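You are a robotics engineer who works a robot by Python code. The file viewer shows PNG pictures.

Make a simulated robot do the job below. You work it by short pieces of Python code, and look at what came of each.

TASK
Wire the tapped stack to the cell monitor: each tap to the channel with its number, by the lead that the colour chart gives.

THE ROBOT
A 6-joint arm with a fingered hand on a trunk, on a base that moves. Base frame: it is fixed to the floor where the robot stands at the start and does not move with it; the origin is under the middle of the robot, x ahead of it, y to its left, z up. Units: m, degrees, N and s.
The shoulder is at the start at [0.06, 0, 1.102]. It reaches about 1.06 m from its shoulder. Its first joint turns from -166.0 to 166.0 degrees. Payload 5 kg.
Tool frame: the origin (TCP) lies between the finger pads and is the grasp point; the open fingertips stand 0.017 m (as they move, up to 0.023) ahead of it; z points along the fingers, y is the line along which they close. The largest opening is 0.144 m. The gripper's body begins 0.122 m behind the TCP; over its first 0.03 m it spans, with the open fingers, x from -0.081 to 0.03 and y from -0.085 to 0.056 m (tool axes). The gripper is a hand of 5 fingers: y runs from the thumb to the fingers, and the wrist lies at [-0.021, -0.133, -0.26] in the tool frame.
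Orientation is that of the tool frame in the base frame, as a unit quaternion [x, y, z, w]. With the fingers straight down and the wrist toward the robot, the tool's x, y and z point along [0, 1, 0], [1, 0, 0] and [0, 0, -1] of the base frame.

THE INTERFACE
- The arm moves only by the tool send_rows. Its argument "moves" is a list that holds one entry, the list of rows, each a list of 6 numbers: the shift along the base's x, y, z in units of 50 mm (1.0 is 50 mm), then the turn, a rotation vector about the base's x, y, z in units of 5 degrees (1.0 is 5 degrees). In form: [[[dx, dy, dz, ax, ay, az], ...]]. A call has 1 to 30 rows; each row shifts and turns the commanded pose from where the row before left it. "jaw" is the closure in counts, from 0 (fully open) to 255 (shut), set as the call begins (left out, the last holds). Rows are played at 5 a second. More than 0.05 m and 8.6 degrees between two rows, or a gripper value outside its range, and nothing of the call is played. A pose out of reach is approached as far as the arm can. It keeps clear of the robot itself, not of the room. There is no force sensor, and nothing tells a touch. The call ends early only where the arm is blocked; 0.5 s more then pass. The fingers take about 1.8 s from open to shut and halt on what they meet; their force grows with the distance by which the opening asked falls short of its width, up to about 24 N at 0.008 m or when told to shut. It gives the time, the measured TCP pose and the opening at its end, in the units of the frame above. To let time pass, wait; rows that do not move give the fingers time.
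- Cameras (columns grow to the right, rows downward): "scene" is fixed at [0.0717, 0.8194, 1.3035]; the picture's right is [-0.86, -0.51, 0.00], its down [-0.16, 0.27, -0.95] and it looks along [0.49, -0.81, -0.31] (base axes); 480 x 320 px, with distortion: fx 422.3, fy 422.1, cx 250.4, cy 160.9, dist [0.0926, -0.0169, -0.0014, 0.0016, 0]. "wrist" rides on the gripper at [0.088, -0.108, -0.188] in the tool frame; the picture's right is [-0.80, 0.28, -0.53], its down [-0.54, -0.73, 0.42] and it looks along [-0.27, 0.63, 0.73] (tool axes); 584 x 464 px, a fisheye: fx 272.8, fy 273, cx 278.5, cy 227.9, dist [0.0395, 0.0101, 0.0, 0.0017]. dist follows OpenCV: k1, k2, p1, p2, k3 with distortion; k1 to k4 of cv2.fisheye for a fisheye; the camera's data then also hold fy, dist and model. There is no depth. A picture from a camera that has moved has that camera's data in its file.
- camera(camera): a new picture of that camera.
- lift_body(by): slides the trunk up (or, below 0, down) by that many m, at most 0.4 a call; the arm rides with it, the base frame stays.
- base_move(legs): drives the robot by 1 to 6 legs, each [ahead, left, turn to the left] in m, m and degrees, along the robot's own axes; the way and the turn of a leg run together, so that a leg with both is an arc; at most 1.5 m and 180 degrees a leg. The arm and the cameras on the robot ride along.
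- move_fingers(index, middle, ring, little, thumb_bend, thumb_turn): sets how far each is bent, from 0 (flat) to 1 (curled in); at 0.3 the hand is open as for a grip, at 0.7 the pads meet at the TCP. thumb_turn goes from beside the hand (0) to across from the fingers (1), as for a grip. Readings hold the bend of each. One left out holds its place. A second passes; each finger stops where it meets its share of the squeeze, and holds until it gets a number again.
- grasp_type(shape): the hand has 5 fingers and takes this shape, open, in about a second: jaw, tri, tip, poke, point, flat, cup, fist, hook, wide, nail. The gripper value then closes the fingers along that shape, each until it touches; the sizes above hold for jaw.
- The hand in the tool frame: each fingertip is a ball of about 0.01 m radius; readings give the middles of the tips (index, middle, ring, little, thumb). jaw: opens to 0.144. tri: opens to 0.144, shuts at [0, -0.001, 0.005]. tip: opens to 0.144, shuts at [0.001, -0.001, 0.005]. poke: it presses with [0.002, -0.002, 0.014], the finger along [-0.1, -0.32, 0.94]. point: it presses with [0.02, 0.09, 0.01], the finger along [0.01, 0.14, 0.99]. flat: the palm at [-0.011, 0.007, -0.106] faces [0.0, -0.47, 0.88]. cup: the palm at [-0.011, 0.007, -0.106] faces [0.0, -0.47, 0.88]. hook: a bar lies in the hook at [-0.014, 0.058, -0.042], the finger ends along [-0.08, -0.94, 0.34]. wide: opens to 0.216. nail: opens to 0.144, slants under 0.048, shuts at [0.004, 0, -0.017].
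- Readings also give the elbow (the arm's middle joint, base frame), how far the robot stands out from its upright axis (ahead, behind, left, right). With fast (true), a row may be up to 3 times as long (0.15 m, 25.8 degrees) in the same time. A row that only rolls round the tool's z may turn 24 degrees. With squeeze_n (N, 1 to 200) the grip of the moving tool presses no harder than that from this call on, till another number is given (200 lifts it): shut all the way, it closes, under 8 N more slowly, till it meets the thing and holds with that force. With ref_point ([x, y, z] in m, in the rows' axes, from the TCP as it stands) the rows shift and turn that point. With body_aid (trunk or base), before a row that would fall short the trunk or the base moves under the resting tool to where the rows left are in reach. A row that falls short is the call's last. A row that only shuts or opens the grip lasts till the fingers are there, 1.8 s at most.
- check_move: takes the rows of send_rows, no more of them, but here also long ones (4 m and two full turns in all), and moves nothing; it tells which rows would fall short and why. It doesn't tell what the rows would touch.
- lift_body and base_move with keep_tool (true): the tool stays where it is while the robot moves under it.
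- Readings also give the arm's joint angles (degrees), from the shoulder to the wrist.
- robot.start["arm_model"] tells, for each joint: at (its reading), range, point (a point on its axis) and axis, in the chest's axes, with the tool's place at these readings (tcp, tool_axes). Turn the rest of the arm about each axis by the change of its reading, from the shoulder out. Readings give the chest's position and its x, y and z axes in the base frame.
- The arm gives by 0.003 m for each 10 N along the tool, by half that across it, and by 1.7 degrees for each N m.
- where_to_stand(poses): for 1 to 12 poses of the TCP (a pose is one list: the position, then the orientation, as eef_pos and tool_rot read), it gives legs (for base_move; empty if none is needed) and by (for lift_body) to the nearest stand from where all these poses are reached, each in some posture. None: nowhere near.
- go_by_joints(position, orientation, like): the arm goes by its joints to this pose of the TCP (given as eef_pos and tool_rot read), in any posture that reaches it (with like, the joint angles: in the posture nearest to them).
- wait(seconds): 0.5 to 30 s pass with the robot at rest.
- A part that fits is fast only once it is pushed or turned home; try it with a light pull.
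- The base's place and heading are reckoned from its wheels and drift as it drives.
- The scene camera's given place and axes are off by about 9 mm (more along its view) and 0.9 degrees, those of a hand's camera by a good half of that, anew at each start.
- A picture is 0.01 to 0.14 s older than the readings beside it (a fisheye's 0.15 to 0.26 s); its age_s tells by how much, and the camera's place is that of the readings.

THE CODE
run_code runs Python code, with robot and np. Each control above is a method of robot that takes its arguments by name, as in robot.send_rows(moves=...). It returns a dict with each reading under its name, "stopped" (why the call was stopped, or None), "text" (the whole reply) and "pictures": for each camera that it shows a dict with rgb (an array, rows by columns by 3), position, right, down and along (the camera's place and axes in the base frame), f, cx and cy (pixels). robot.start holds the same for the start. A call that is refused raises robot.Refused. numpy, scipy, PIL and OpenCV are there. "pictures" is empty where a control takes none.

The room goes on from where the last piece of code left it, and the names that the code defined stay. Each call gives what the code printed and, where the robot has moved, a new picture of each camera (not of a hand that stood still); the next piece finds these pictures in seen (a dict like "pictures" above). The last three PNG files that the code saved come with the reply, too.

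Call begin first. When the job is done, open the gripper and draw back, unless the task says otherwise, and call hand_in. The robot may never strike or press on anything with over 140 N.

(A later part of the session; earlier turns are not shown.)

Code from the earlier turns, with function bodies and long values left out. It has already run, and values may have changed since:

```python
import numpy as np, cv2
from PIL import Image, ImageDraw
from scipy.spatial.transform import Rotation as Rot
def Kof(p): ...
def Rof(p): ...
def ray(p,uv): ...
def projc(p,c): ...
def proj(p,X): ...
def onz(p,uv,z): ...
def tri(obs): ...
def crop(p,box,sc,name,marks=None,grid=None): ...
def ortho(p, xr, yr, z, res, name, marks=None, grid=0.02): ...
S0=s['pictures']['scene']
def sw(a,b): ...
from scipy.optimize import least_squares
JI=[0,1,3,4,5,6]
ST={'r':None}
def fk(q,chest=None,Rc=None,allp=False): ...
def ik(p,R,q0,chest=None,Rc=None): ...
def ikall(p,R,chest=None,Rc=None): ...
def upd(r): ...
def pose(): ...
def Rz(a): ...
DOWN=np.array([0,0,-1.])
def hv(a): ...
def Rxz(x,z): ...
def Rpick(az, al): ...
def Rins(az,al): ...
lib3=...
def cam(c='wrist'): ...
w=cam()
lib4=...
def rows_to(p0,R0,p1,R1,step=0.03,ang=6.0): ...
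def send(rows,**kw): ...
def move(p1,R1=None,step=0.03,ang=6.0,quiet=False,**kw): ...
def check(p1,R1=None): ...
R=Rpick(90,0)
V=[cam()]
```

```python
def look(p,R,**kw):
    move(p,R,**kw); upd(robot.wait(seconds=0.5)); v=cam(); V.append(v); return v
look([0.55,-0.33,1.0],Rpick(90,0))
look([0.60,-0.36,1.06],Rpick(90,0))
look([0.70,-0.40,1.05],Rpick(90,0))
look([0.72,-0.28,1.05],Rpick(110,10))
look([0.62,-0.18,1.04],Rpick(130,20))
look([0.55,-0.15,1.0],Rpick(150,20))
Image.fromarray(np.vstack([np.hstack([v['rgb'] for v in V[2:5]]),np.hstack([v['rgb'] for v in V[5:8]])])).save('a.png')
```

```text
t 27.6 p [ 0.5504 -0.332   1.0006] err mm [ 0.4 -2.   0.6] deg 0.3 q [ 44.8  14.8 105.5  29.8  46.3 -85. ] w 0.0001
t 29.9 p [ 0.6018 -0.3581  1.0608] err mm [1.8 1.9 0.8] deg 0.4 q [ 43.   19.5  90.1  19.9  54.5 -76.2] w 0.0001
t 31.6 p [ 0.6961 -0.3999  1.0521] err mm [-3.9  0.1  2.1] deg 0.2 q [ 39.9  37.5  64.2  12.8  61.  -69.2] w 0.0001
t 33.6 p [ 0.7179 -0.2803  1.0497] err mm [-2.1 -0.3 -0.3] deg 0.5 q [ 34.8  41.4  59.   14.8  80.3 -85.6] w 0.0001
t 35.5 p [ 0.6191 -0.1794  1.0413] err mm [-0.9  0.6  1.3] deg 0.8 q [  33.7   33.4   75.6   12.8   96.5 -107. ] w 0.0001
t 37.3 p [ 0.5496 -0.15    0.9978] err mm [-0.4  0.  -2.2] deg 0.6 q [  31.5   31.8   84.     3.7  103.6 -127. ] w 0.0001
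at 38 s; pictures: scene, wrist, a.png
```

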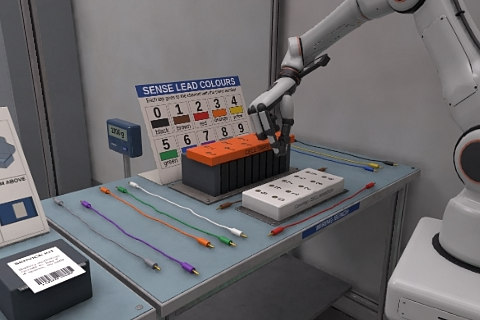

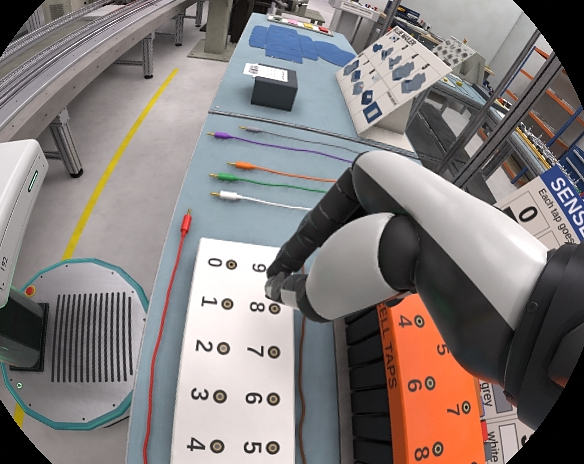

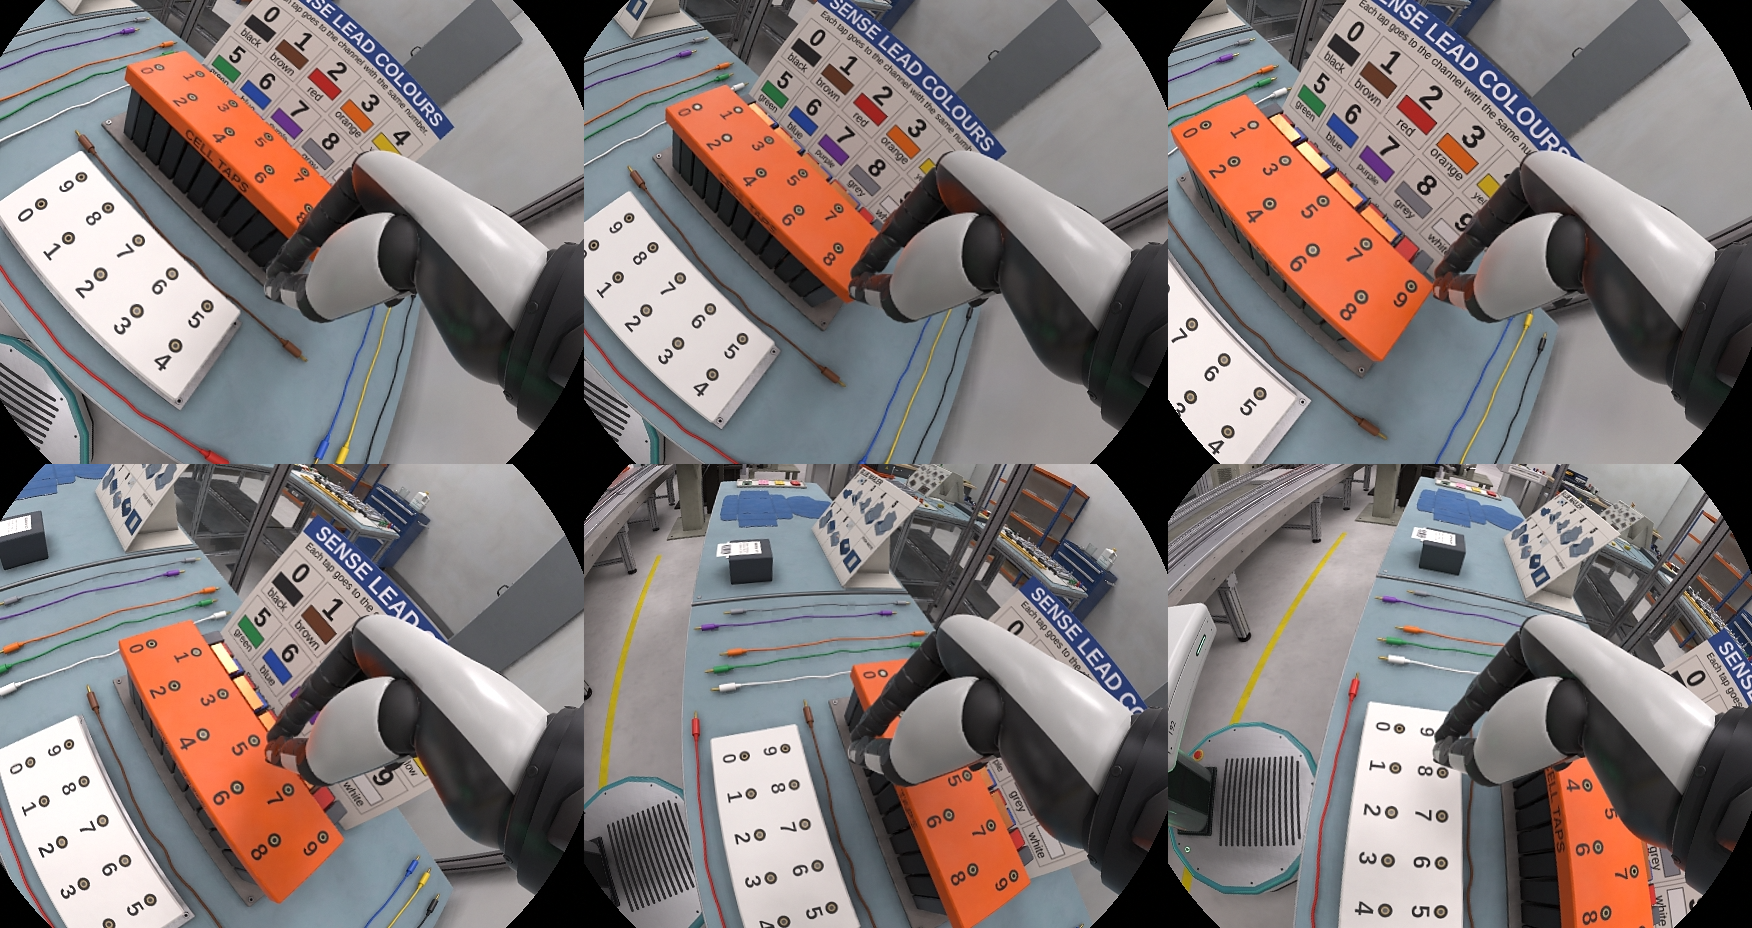

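```python
crop(seen['scene'],(200,0,440,220),5,'s.png')
M0=tri([(V[1],(135,215)),(V[2],(41,204)),(V[7],(231,265))])[0]
M4=tri([(V[1],(239,315)),(V[2],(175,346)),(V[7],(217,447))])[0]
M9=tri([(V[1],(162,194)),(V[2],(81,178)),(V[6],(201,284))])[0]
T0=tri([(V[4],(38,125)),(V[5],(151,180)),(V[3],(113,106))])[0]
T8=tri([(V[4],(194,297)),(V[5],(274,376)),(V[3],(254,247))])[0]
T1=tri([(V[4],(86,125)),(V[5],(196,188)),(V[3],(155,107))])[0]
print(M0,M4,M9,T0,T8,T1)
SK={}
for i in range(5):
    SK['M%d'%i]=M0+(M4-M0)*i/4; SK['M%d'%(9-i)]=M9+(M4-M0)*i/4
    SK['T%d'%(2*i)]=T0+(T8-T0)*i/4; SK['T%d'%(2*i+1)]=T1+(T8-T0)*i/4
# rectified patches
def patch(p,X,half=0.012,res=0.0003):
    g=np.arange(-half,half+1e-9,res); Y,Xx=np.meshgrid(-g,-g)
    uv=proj(p,np.stack([Xx.ravel()+X[0],Y.ravel()+X[1],np.full(Y.size,X[2])],1)).astype(np.float32)
    return cv2.remap(p['rgb'],uv[:,0].reshape(Y.shape),uv[:,1].reshape(Y.shape),cv2.INTER_CUBIC),g
rows=[]
for v in V[1:]:
    rows.append(np.hstack([patch(v,SK[k])[0] for k in sorted(SK)]))
Image.fromarray(np.vstack(rows)).save('a.png')
```

```text
[ 0.5273 -0.0863  0.9062] [ 0.479  -0.2857  0.9108] [ 0.5865 -0.0965  0.8984] [ 0.7399 -0.0856  0.9745] [ 0.6781 -0.3497  0.9742] [ 0.776  -0.1322  0.9806]
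at 38 s; pictures: s.png, a.png
```

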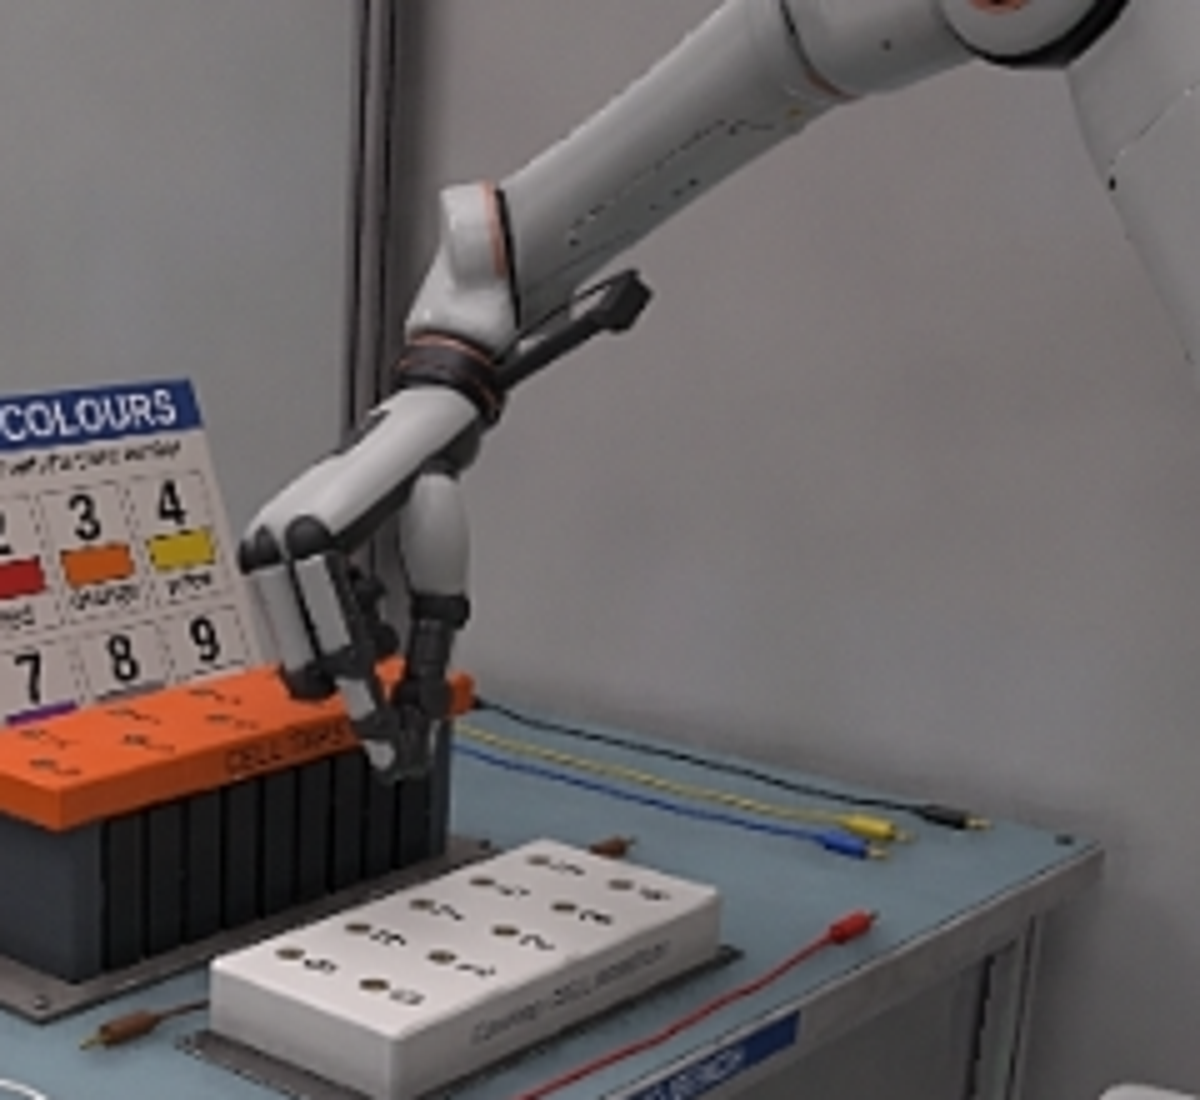

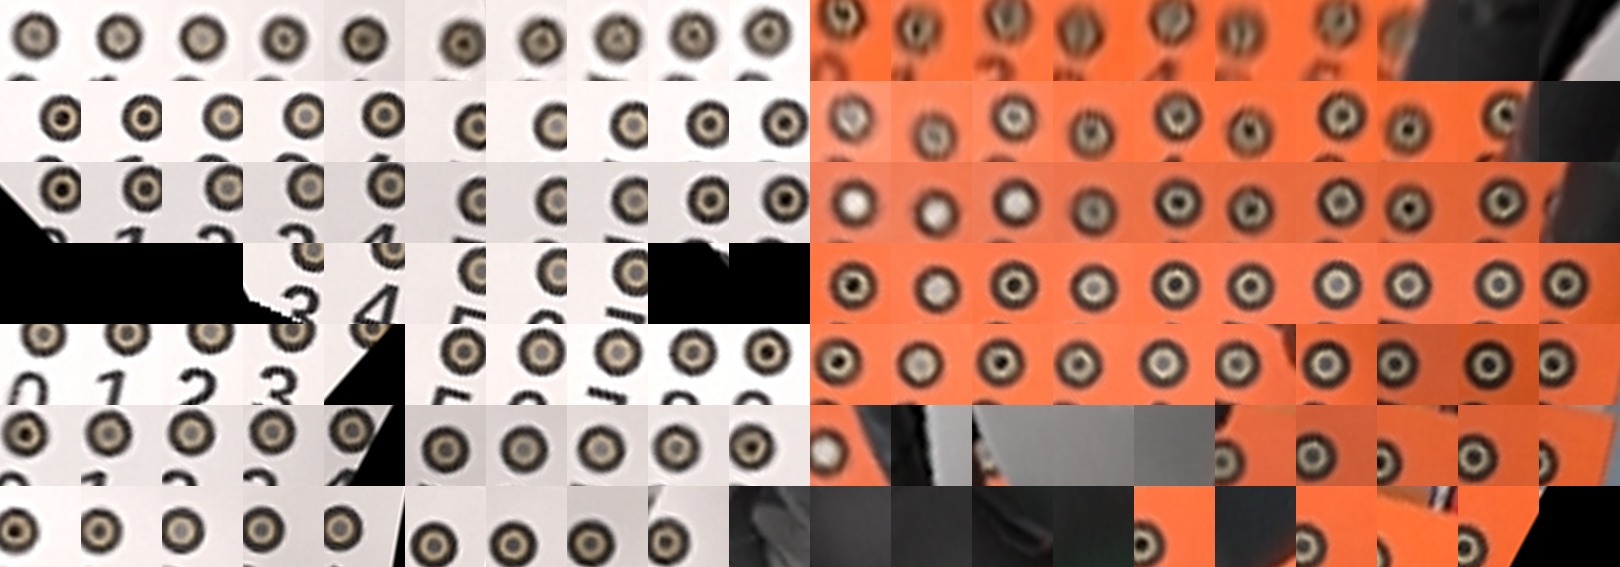

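```python
lib5=r'''
def patch(p,X,half=0.012,res=0.0003):
    g=np.arange(-half,half+1e-9,res); Y,Xx=np.meshgrid(-g,-g)
    uv=proj(p,np.stack([Xx.ravel()+X[0],Y.ravel()+X[1],np.full(Y.size,X[2])],1)).astype(np.float32)
    return cv2.remap(p['rgb'],uv[:,0].reshape(Y.shape),uv[:,1].reshape(Y.shape),cv2.INTER_CUBIC),g
def ringdet(p,X,half=0.024,res=0.0003):
    a,g=patch(p,X,half,res); a=a[:,:,0].astype(np.float32)
    n=int(0.0098/res); yy,xx=np.mgrid[-n:n+1,-n:n+1]*res; rr=np.hypot(xx,yy)
    t=np.where(rr<0.0046,0.55,np.where(rr<0.0074,0.1,1.0)).astype(np.float32); t=cv2.GaussianBlur(t,(0,0),2)
    m=cv2.matchTemplate(a,t,cv2.TM_CCOEFF_NORMED)
    i,j=np.unravel_index(np.argmax(m),m.shape)
    if i in(0,m.shape[0]-1) or j in(0,m.shape[1]-1): return None,0
    di=0.5*(m[i-1,j]-m[i+1,j])/(m[i-1,j]-2*m[i,j]+m[i+1,j]); dj=0.5*(m[i,j-1]-m[i,j+1])/(m[i,j-1]-2*m[i,j]+m[i,j+1])
    P=np.array([X[0]-(g[0]+(i+di+n)*res),X[1]-(g[0]+(j+dj+n)*res),X[2]])
    return proj(p,P),m[i,j]
CAL={'d':np.zeros(6)}
def corr(p,d=None):
    if d is None: d=CAL['d']
    if 'raw' in p: pos,R=p['raw']
    else: pos,R=np.array(p['position']),Rof(p)
    q=dict(p); q['raw']=(pos,R); q['position']=pos+R@d[:3]; R2=R@Rot.from_rotvec(d[3:6]).as_matrix()
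    q['right'],q['down'],q['along']=R2.T
    return q
'''
open('lib5.py','w').write(lib5); exec(lib5)
def getobs(V,th=0.85):
    obs=[]
    for i,v in enumerate(V):
        v=corr(v)
        for k in SK:
            uv,sc=ringdet(v,SK[k])
            if sc>th: obs.append((i,k,uv,sc))
    return obs
obs=getobs(V); print(len(obs),[sum(o[0]==i for o in obs) for i in range(len(V))])
KS=sorted(SK)
def ba(V,obs,perview=True):
    def f(x):
        d=x[:6];P=x[6:66].reshape(20,3);E=x[66:].reshape(-1,6)
        cs=[corr(v,d+(E[i] if perview else 0)) for i,v in enumerate(V)]
        r=[]
        for i,c in enumerate(cs):
            oo=[o for o in obs if o[0]==i]
            if oo: r.append((proj(c,np.array([P[KS.index(o[1])] for o in oo]))-np.array([o[2] for o in oo])).ravel()/0.15)
        r=np.concatenate(r)
        return np.r_[r,(E[:,:3]/0.0007).ravel(),(E[:,3:]/0.003).ravel(),d[:3]/0.006,d[3:]/0.012]
    x0=np.r_[CAL['d'],np.array([SK[k] for k in KS]).ravel(),np.zeros(6*len(V))]
    o=least_squares(f,x0,x_scale=0.001,loss='soft_l1')
    C=np.linalg.inv(o.jac.T@o.jac)
    print('rms px',np.sqrt(np.mean(o.fun[:2*len(obs)]**2))*0.15,'d',o.x[:3]*1000,np.degrees(o.x[3:6]),'sd',np.sqrt(np.diag(C))[:9]*1000)
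    E=o.x[66:].reshape(-1,6); print(np.round(np.c_[E[:,:3]*1000,np.degrees(E[:,3:])],2))
    CAL['d']=o.x[:6]
    for k,P in zip(KS,o.x[6:66].reshape(20,3)): SK[k]=P
ba(V,obs)
for k in KS: print(k,SK[k])
```

```text
124 [10, 17, 18, 19, 15, 19, 15, 11]
rms px 0.039926740707733825 d [-2.2383  5.062  -6.8515] [-0.4417 -0.3483 -0.09  ] sd [2.9988 4.6095 3.4423 3.183  3.2073 3.1629 2.4552 1.6467 6.1867]
[[ 0.38  0.27 -0.17 -0.01  0.11  0.  ]
 [ 0.19 -0.73  0.45 -0.35 -0.01 -0.21]
 [-0.63 -0.01 -0.01  0.05 -0.11  0.12]
 [-0.16 -0.14 -0.28  0.11 -0.06  0.09]
 [ 0.33  0.4  -0.1   0.09 -0.    0.06]
 [-0.87  0.46  0.44  0.07 -0.01 -0.02]
 [ 0.27 -0.47 -0.2  -0.03  0.04 -0.05]
 [ 0.07  0.12 -0.09 -0.15  0.01 -0.04]]
M0 [ 0.5213 -0.0821  0.8921]
M1 [ 0.509  -0.1346  0.8921]
M2 [ 0.4967 -0.1872  0.8922]
M3 [ 0.4843 -0.2398  0.8922]
M4 [ 0.472  -0.2923  0.8922]
M5 [ 0.5284 -0.3055  0.8925]
M6 [ 0.5408 -0.253   0.8924]
M7 [ 0.5531 -0.2004  0.8924]
M8 [ 0.5654 -0.1478  0.8922]
M9 [ 0.5777 -0.0954  0.8923]
T0 [ 0.7288 -0.0846  0.9745]
T1 [ 0.7677 -0.1286  0.9746]
T2 [ 0.7133 -0.1507  0.9746]
T3 [ 0.7522 -0.1947  0.9747]
T4 [ 0.6978 -0.2168  0.9745]
T5 [ 0.7367 -0.2608  0.9747]
T6 [ 0.6822 -0.283   0.9747]
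T7 [ 0.7211 -0.3269  0.9748]
T8 [ 0.6665 -0.349   0.9751]
T9 [ 0.7054 -0.3929  0.9753]
at 38 s; pictures: none, as the robot has not moved
```

```python
move([0.5,0.05,1.15],Rpick(150,20))
V.append(cam())
p=np.array([0.30,0.44,1.12]);R=Rpick(211,0)
sol=ikall(p,R);print(np.round(sol))
q=[s_ for s_ in sol if s_[5]<0][0]
def gbj(p,R,like=None):
    kw={} if like is None else {'like':[float(a) for a in like]}
    r=upd(robot.go_by_joints(position=[float(a) for a in p],orientation=[float(a) for a in Rot.from_matrix(R).as_quat()],**kw))
    print('gbj t',r['t'],r['eef_pos'],np.array(r['joint angles'])[JI],r['stopped']); return r
gbj(p,R,q)
upd(robot.wait(seconds=0.5))
sc=cam('scene'); H1=sc
print(ST['r']['text'])
tp,tR=pose()
crop(sc,(130,0,400,260),4,'s.png',marks=proj(sc,tp+np.array(ST['r']['fingertips'])@tR.T))
```

```text
t 40.6 p [0.5015 0.0504 1.1486] err mm [ 1.5  0.4 -1.4] deg 0.2 q [  14.3    6.    98.     8.8  102.6 -106.5] w 0.0001
[[ -46.    3.    0.  102.   15.   82. -111.]
 [ -46.    3.    0.  102. -118.  -82.  116.]]
gbj t 49.1 [0.3003, 0.4395, 1.1188] [ -45.7    3.7  101.8 -118.   -81.5  115.7] None
t: 49.6
eef_pos: [0.3003, 0.4395, 1.1188]
tool_rot: [-0.266, 0.964, -0.002, -0.001]
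gripper_width: 0.0001
shape: tip
bend: [0.7, 1.0, 1.0, 1.0, 0.7, 1.0]
fingertips: [[0.0029, 0.0054, 0.0059], [-0.0122, -0.0037, -0.0828], [-0.0352, -0.0056, -0.0934], [-0.0523, -0.0073, -0.0994], [-0.0011, -0.0084, 0.0039]]
joint angles: [-45.7, 3.7, 0.0, 101.8, -118.1, -81.5, 115.7]
elbow: [0.1046, 0.0442, 1.4512]
trunk travel left (down, up): [-0.511, 0.079]
robot x, y, heading: [0.0007, 0.0034, -0.1]
stands out: [0.457, 0.319, 0.515, 0.319]
chest position: [0.001, 0.0007, 1.1017]
chest axes: [[1.0, 0.0, -0.0003], [0.0, 1.0, -0.0014], [0.0003, 0.0014, 1.0]]
at 50 s; pictures: scene, wrist, s.png
```

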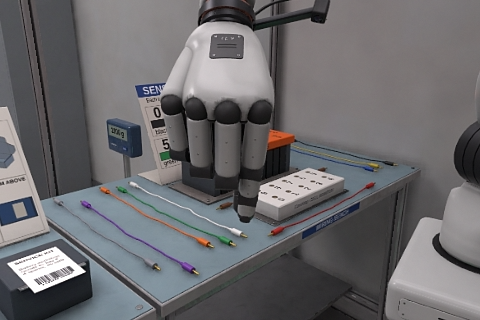

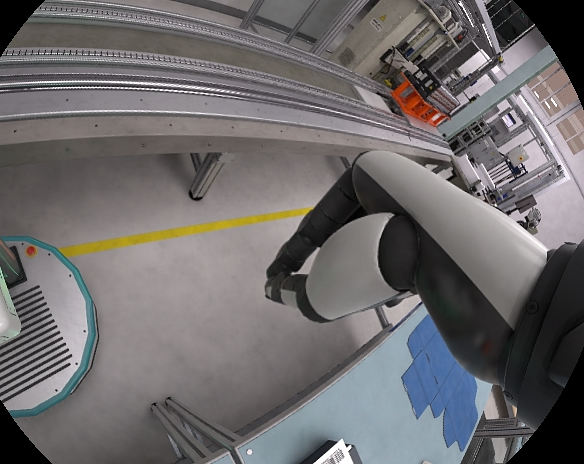

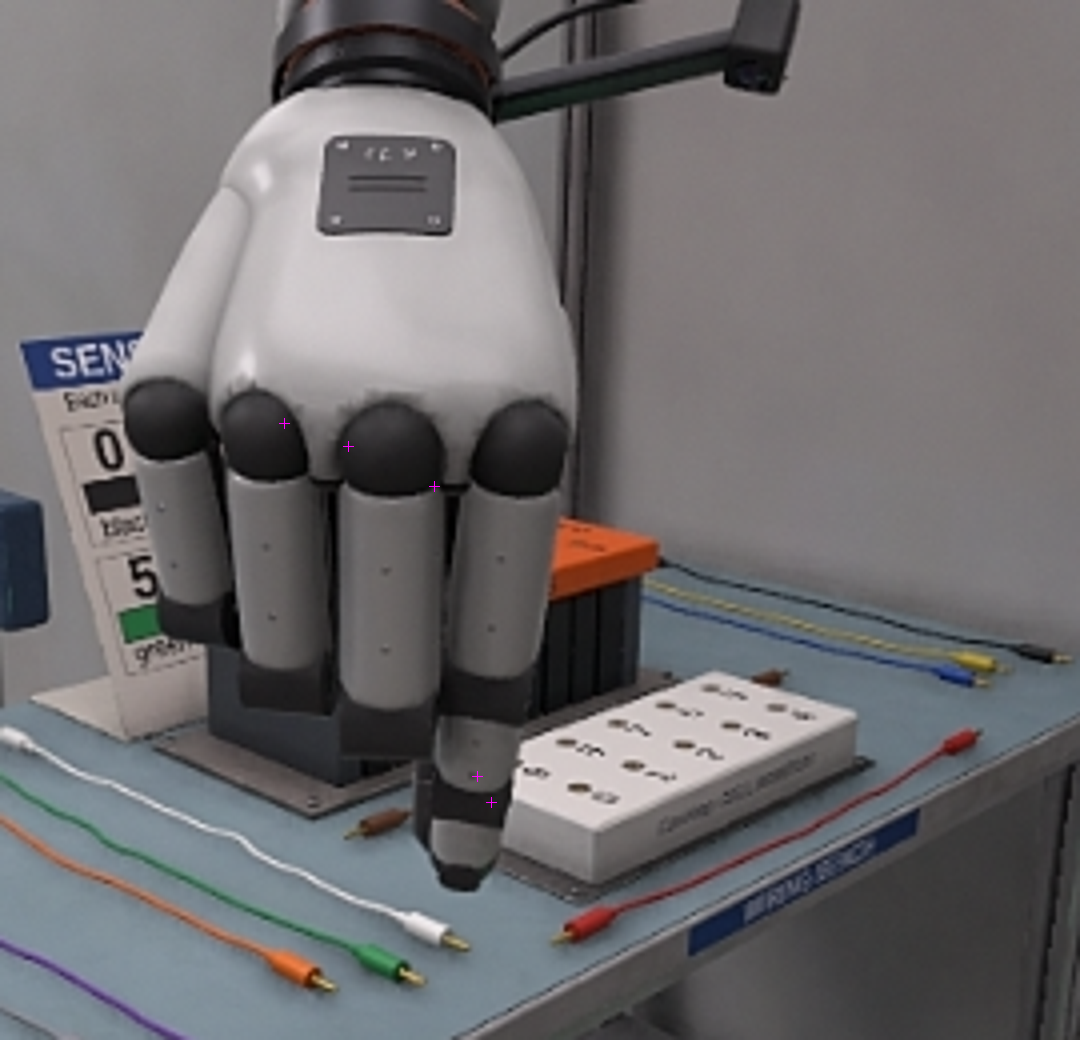

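```python
p=np.array([0.28,0.47,1.17])
yv=S0['position']-p; yv/=np.linalg.norm(yv)
xv=np.cross(yv,DOWN); xv/=np.linalg.norm(xv)
R=np.array([xv,yv,np.cross(xv,yv)]).T
print(check(p,R))
move(p,R,jaw=205); upd(robot.wait(seconds=1.0)); H2=cam('scene')
R2=R@Rot.from_euler('z',80,degrees=True).as_matrix()
print(check(p,R2))
move(p,R2); upd(robot.wait(seconds=0.5)); H3=cam('scene')
a=crop(H2,(150,0,330,190),5,None,marks=proj(H2,H2['tp']+np.array(H2['tips'])@H2['tR'].T))
b=crop(H3,(150,0,330,190),5,None,marks=proj(H3,H3['tp']+np.array(H3['tips'])@H3['tR'].T))
Image.fromarray(np.hstack([np.array(a),np.array(b)])).save('s.png')
```

```text
every row is in reach
fingertips at the last pose, as now bent (base frame): [[0.274, 0.475, 1.167], [0.305, 0.452, 1.249], [0.327, 0.458, 1.258], [0.344, 0.464, 1.264], [0.284, 0.466, 1.165]]
t 50.9 p [0.2803 0.4712 1.1721] err mm [0.3 1.2 2.1] deg 0.3 q [-41.2   2.  104.  -97.3 -85.8 107. ] w 0.0293
would fall short: row 3 (row 3: joint 6 at its end (1 is at the shoulder); short by 0.001 m and 17.0 degrees; another posture of the arm reaches the last pose; with body_aid the robot looks for a place from which the rows are in reach)
fingertips at the last pose, as now bent (base frame): [[0.296, 0.487, 1.165], [0.294, 0.439, 1.229], [0.306, 0.417, 1.232], [0.317, 0.402, 1.235], [0.259, 0.454, 1.164]]
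t 54.7 p [0.2813 0.4696 1.1697] err mm [ 1.3 -0.4 -0.3] deg 17.2 q [ -53.2  -16.6  120.5 -140.8  -38.7  172.5] w 0.0294
at 55 s; pictures: scene, wrist, s.png
```

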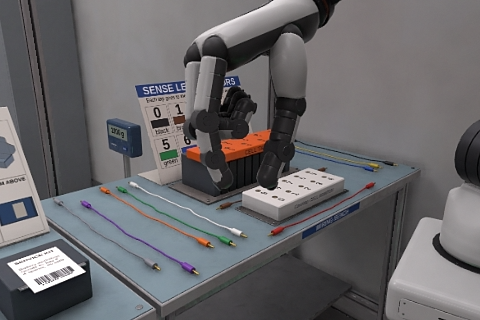

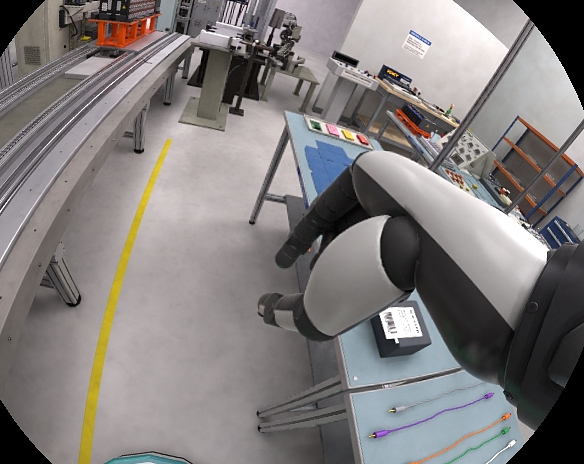

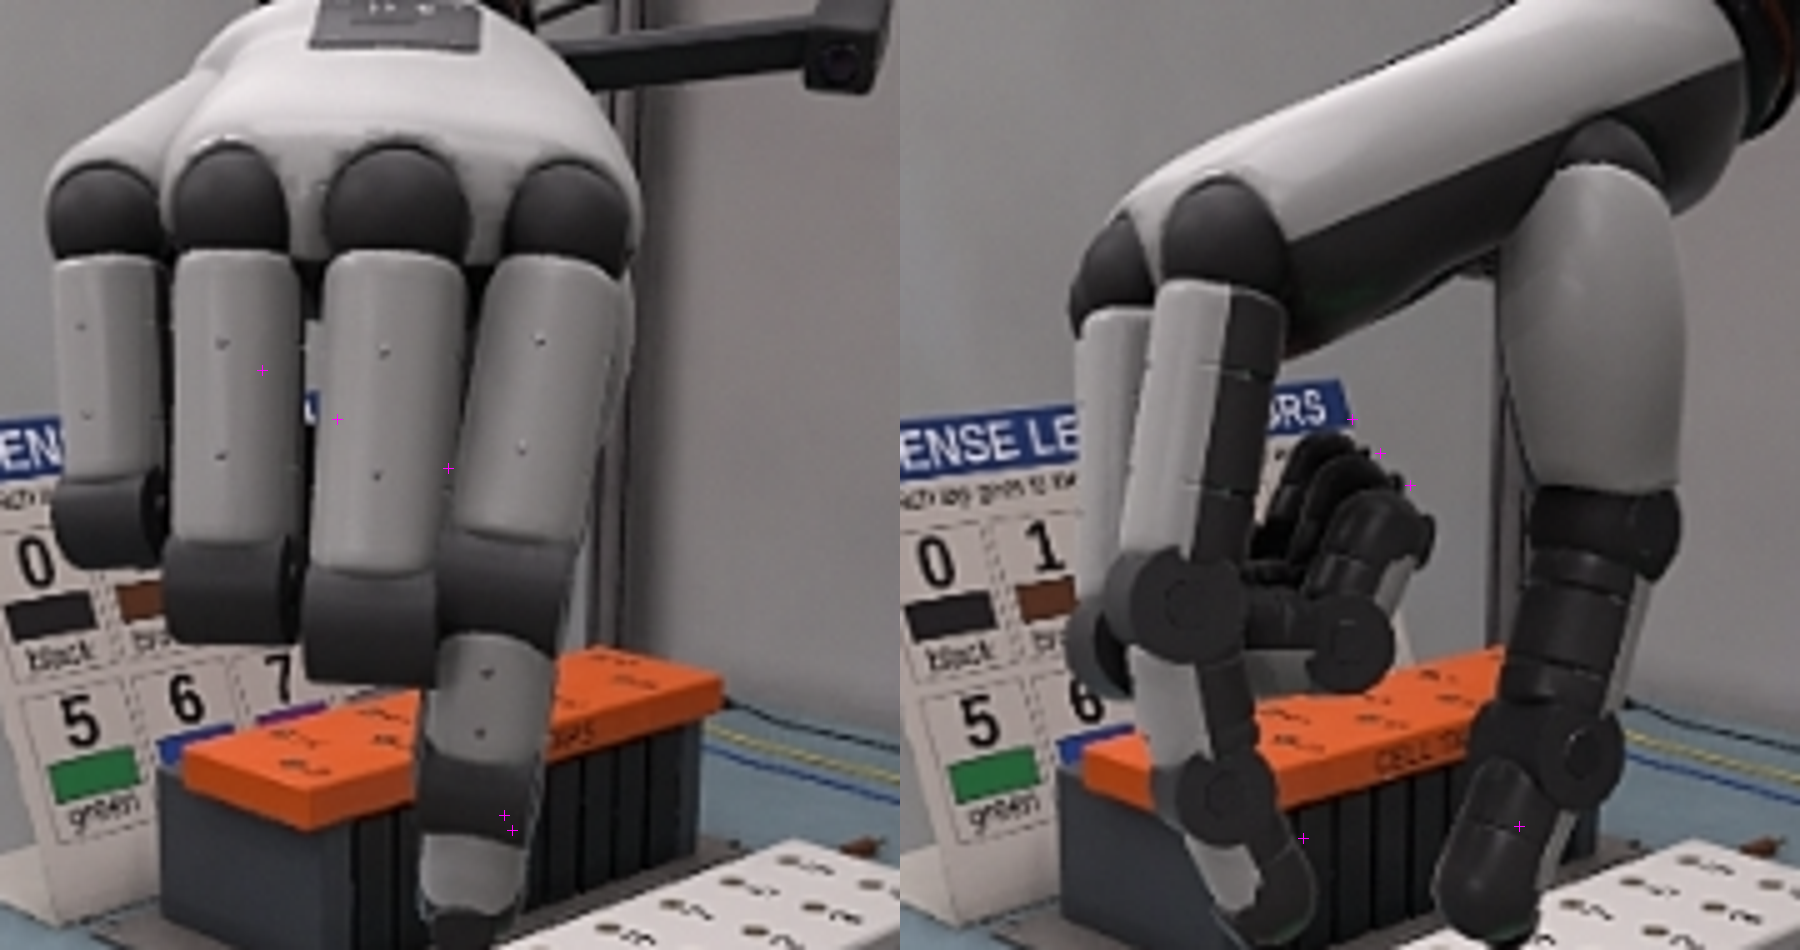

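```python
lib6=r'''
TA=-13.2
UU=hv(TA);VV=hv(TA+90)
def uvz(u,v,z): return UU*u+VV*v+np.array([0,0,z])
def touv(p): return np.array([p@UU,p@VV,p[2]])
def path_rows(wps,step,ang):
    p0,R0=pose(); rows=[]
    for p1,R1 in wps:
        if R1 is None: R1=R0
        p1=np.array(p1,float)
        rows+=rows_to(p0,R0,p1,R1,step,ang); p0,R0=p1,R1
    return rows
def chk(wps):
    t=robot.check_move(moves=[[[float(x) for x in r] for r in path_rows(wps,0.25,40)]])['text']
    return t.split('\n')[0]
def go(wps,step=0.03,ang=6.0,quiet=False,**kw):
    t=chk(wps)
    if not t.startswith('every row'): raise RuntimeError(t)
    r=send(path_rows(wps,step,ang)+[[0]*6],**kw)
    p,R=pose()
    if not quiet: print('t',r['t'],'uvz',touv(p),'err',np.round((p-wps[-1][0])*1000,1),'deg %.1f'%(0 if wps[-1][1] is None else np.degrees(Rot.from_matrix(R@wps[-1][1].T).magnitude())),'q',np.array(r['joint angles'])[JI],'w',r['gripper_width'])
    if r['stopped']: raise RuntimeError(r['stopped'])
    return r
def look(p,R,**kw):
    go([(p,R)],**kw); upd(robot.wait(seconds=0.5)); v=cam(); V.append(v); return v
def sheet(vs,name,n=3):
    a=[v['rgb'] for v in vs]
    while len(a)%n: a.append(np.zeros_like(a[0]))
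    Image.fromarray(np.vstack([np.hstack(a[i:i+n]) for i in range(0,len(a),n)])).save(name)
'''
open('lib6.py','w').write(lib6); exec(lib6)
go([(p,R)])
n0=len(V)
look(uvz(0.50,0.15,1.08),Rpick(167,0),jaw=255)
look(uvz(0.50,0.05,1.02),Rpick(190,25))
look(uvz(0.55,0.0,1.02),Rins(-13,75))
look(uvz(0.58,-0.05,1.0),Rins(-13,40))
look(uvz(0.55,-0.15,0.96),Rins(-30,40))
look(uvz(0.56,-0.15,0.97),Rins(-70,45))
sheet(V[n0:],'a.png')
```

```text
t 57.9 uvz [0.1666 0.5206 1.1698] err [ 1.1 -1.2 -0.2] deg 0.3 q [-41.    1.9 104.4 -97.2 -85.8 107. ] w 0.0294
t 62.7 uvz [0.4991 0.1509 1.0782] err [-0.6  1.  -1.8] deg 0.3 q [  12.7    4.4  106.8 -115.6  -87.1  102.5] w 0.0001
t 66.3 uvz [0.5004 0.0501 1.0206] err [ 0.4 -0.   0.6] deg 0.4 q [  16.6   32.1   82.1 -110.4 -128.8  116. ] w 0.0001
t 70.4 uvz [ 0.5484 -0.0025  1.019 ] err [-2.2 -2.1 -1. ] deg 0.4 q [  31.8    8.7  110.8 -113.7  -80.1   68.8] w 0.0001
t 74.2 uvz [ 0.5808 -0.0494  1.0015] err [0.9 0.4 1.5] deg 0.2 q [ 43.5   5.6 129.7 -85.  -69.1   8.5] w 0.0001
t 78.1 uvz [ 0.5484 -0.1508  0.9602] err [-1.7 -0.4  0.2] deg 0.6 q [ 53.9   7.  135.7 -77.7 -61.6  -1.8] w 0.0001
t 82.0 uvz [ 0.5626 -0.1479  0.9707] err [3.  1.4 0.7] deg 0.2 q [ 30.6  -3.4 143.1 -18.  -18.8 -36.5] w 0.0001
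at 84 s; pictures: scene, wrist, a.png
```

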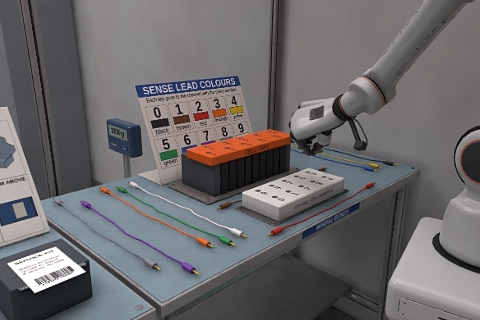

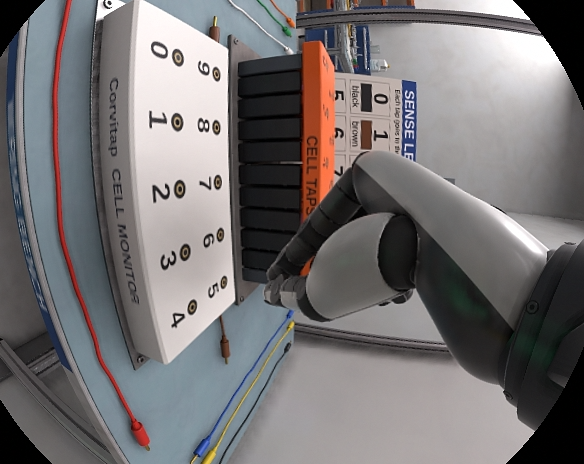

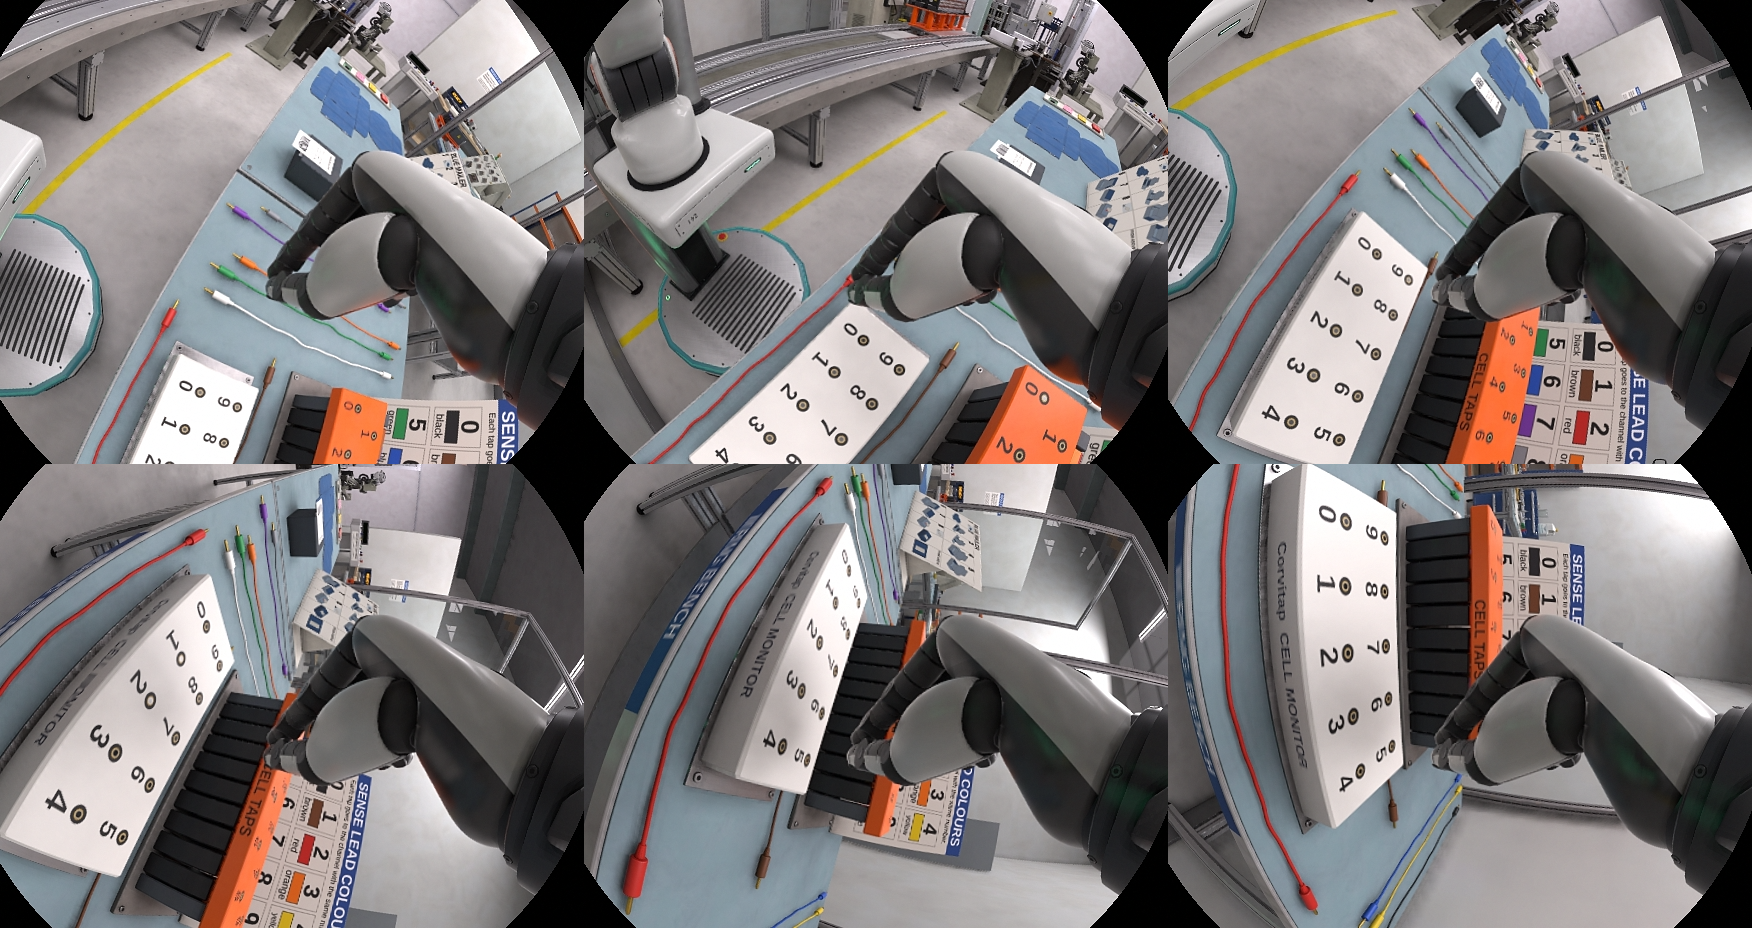

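```python
obs=getobs(V); print(len(obs),[sum(o[0]==i for o in obs) for i in range(len(V))])
ba(V,obs)
obs=getobs(V); ba(V,obs)
for k in KS: print(k,SK[k],touv(SK[k]))
v=corr(V[-1]);print('cam in tool',v['tR'].T@(v['position']-v['tp']))
crop(V[-2],(0,380,100,464),8,'a.png',grid=10)
crop(V[-3],(160,50,260,134),8,'b.png',grid=10)
```

```text
194 [10, 17, 18, 19, 15, 19, 15, 12, 8, 7, 9, 16, 10, 9, 10]
rms px 0.040813464843354096 d [-1.4948  2.8023 -8.3545] [-0.5049 -0.3419  0.0572] sd [0.6229 0.5667 0.6863 1.6025 1.5341 1.8369 0.6106 0.7174 0.8476]
[[ 0.25 -0.04 -0.03  0.02  0.09 -0.03]
 [ 0.4  -1.14  0.48 -0.37  0.02 -0.23]
 [-0.35 -0.18 -0.28  0.03 -0.1   0.1 ]
 [ 0.06 -0.11 -0.5   0.08 -0.05  0.07]
 [ 0.62  0.69 -0.37  0.04 -0.    0.04]
 [-0.58  0.59  0.36  0.06  0.01 -0.01]
 [ 0.5  -0.64 -0.16  0.02  0.07 -0.03]
 [ 0.62  0.1  -0.14 -0.06  0.06 -0.05]
 [-0.33 -0.23 -0.03  0.1  -0.19  0.02]
 [-0.17  0.23 -0.02 -0.03 -0.05  0.01]
 [-0.27  0.06  0.27 -0.04 -0.14  0.06]
 [-0.    0.12  0.4   0.01  0.09 -0.02]
 [-0.15  0.25  1.08 -0.02  0.13  0.02]
 [-0.11 -0.56 -0.13  0.04 -0.03  0.02]
 [-0.28  0.5  -0.64 -0.14  0.02 -0.06]]
rms px 0.04080126440461412 d [-1.5116  2.816  -8.3426] [-0.5051 -0.3393  0.0617] sd [0.6209 0.5641 0.6867 1.6038 1.5356 1.8371 0.6105 0.7173 0.8483]
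[[ 0.23 -0.04 -0.02  0.02  0.09 -0.02]
 [ 0.4  -1.15  0.47 -0.37  0.02 -0.23]
 [-0.36 -0.19 -0.29  0.03 -0.1   0.1 ]
 [ 0.07 -0.1  -0.51  0.08 -0.05  0.08]
 [ 0.63  0.71 -0.38  0.04 -0.    0.04]
 [-0.58  0.6   0.36  0.06  0.01 -0.01]
 [ 0.49 -0.64 -0.16  0.02  0.07 -0.03]
 [ 0.62  0.09 -0.14 -0.06  0.06 -0.05]
 [-0.32 -0.22 -0.02  0.1  -0.18  0.02]
 [-0.16  0.22 -0.02 -0.03 -0.05  0.01]
 [-0.28  0.06  0.27 -0.04 -0.13  0.06]
 [ 0.    0.12  0.39  0.01  0.09 -0.02]
 [-0.14  0.22  1.09 -0.03  0.13  0.02]
 [-0.13 -0.49 -0.13  0.06 -0.03  0.03]
 [-0.28  0.49 -0.64 -0.14  0.02 -0.06]]
M0 [ 0.5223 -0.0814  0.8957] [0.5271 0.04   0.8957]
M1 [ 0.5099 -0.1338  0.8957] [ 0.527  -0.0138  0.8957]
M2 [ 0.4975 -0.1862  0.8958] [ 0.5268 -0.0677  0.8958]
M3 [ 0.485  -0.2387  0.8958] [ 0.5267 -0.1216  0.8958]
M4 [ 0.4726 -0.291   0.8959] [ 0.5266 -0.1754  0.8959]
M5 [ 0.5288 -0.3044  0.8959] [ 0.5844 -0.1755  0.8959]
M6 [ 0.5413 -0.252   0.8958] [ 0.5845 -0.1217  0.8958]
M7 [ 0.5537 -0.1995  0.8958] [ 0.5847 -0.0678  0.8958]
M8 [ 0.5662 -0.1471  0.8957] [ 0.5848 -0.0139  0.8957]
M9 [ 0.5786 -0.0947  0.8957] [0.585  0.0399 0.8957]
T0 [ 0.7295 -0.0844  0.9777] [0.7295 0.0844 0.9777]
T1 [ 0.7682 -0.1285  0.9778] [0.7772 0.0503 0.9778]
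T2 [ 0.7138 -0.1504  0.9777] [0.7293 0.0166 0.9777]
T3 [ 0.7525 -0.1945  0.9778] [ 0.777  -0.0175  0.9778]
T4 [ 0.6981 -0.2164  0.9777] [ 0.7291 -0.0513  0.9777]
T5 [ 0.7367 -0.2604  0.9779] [ 0.7767 -0.0853  0.9779]
T6 [ 0.6824 -0.2824  0.9779] [ 0.7288 -0.1191  0.9779]
T7 [ 0.7211 -0.3264  0.978 ] [ 0.7765 -0.1531  0.978 ]
T8 [ 0.6666 -0.3482  0.9781] [ 0.7285 -0.1868  0.9781]
T9 [ 0.7053 -0.3921  0.9783] [ 0.7762 -0.2207  0.9783]
cam in tool [ 0.0897 -0.1159 -0.193 ]
at 84 s; pictures: a.png, b.png
```

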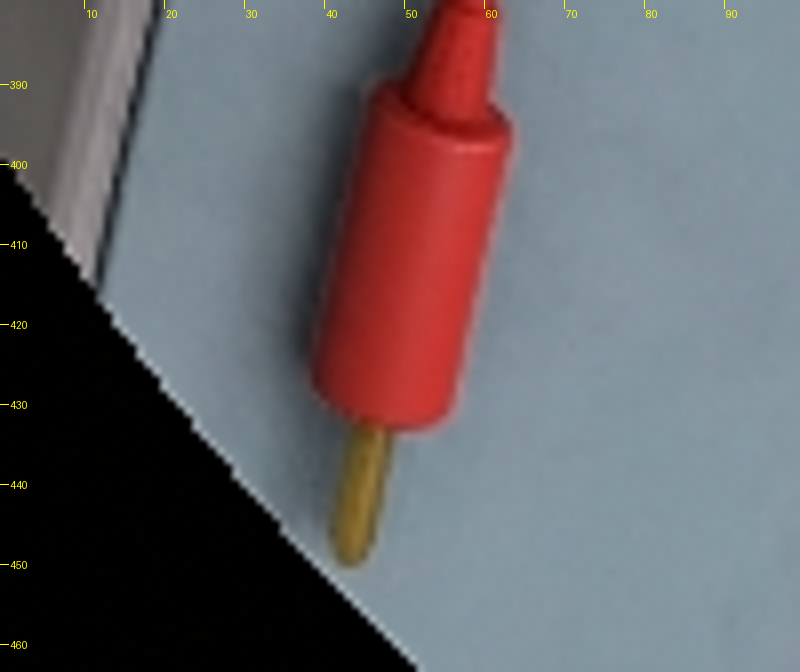

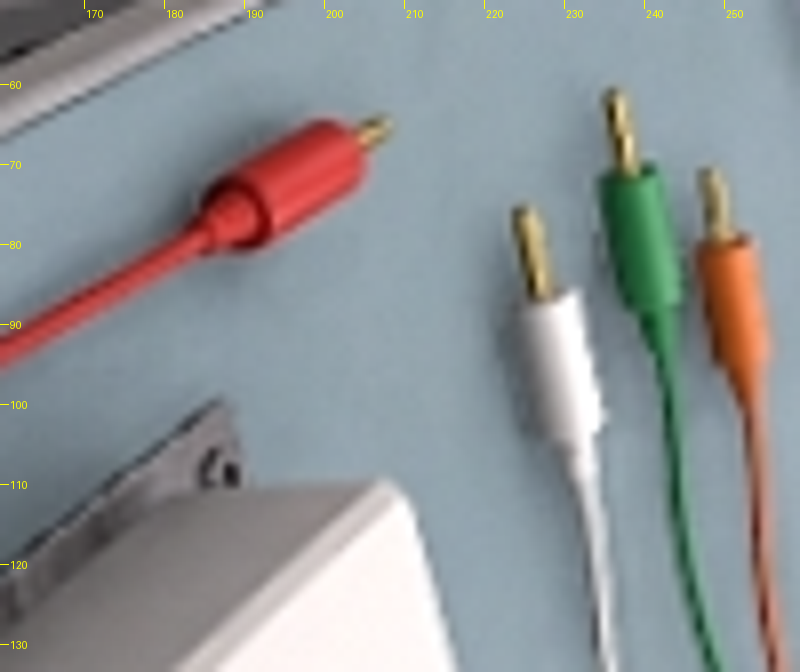

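```python
lib7=r'''
def refine(v,keys=None,th=0.85,verbose=True):
    c=corr(v); oo=[]
    for k in (keys or SK):
        uv,sc=ringdet(c,SK[k],half=0.016)
        if sc>th: oo.append((k,uv))
    if not oo:
        if verbose: print('no sockets')
        return c
    P=np.array([SK[k] for k,_ in oo]);U=np.array([u for _,u in oo])
    def f(e): return np.r_[((proj(corr(v,CAL['d']+e),P)-U)/0.1).ravel(),e[:3]/0.0008,e[3:]/0.003]
    o=least_squares(f,np.zeros(6),x_scale=1e-3,loss='soft_l1')
    if verbose: print('refine',len(oo),'rms %.2f'%(np.sqrt(np.mean(o.fun[:-6]**2))*0.1),np.round(o.x[:3]*1000,1),np.round(np.degrees(o.x[3:]),2))
    return corr(v,CAL['d']+o.x)
def cropat(p,X,half,sc,name=None,marks=None,grid=10):
    c=proj(p,X); return crop(p,(c[0]-half,c[1]-half,c[0]-half+2*half,c[1]-half+2*half),sc,name,marks=marks,grid=grid)
def hcat(ims,name):
    h=max(i.size[1] for i in ims); o=Image.new('RGB',(sum(i.size[0] for i in ims),h)); x=0
    for i in ims: o.paste(i,(x,0)); x+=i.size[0]
    if name: o.save(name)
    return o
def vcat(ims,name):
    w=max(i.size[0] for i in ims); o=Image.new('RGB',(w,sum(i.size[1] for i in ims))); y=0
    for i in ims: o.paste(i,(0,y)); y+=i.size[1]
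    if name: o.save(name)
    return o
'''
open('lib7.py','w').write(lib7); exec(lib7)
VR=[refine(v,verbose=False) for v in V]
X=np.array([0.481,0.022,0.858])
hcat([cropat(VR[i],X,30,7) for i in (9,11,12,7)],'a.png')
X=np.array([0.386,-0.39,0.858])
hcat([cropat(VR[i],X,35,6) for i in (1,13,14,0)],'b.png')
```

```text
at 84 s; pictures: a.png, b.png
```

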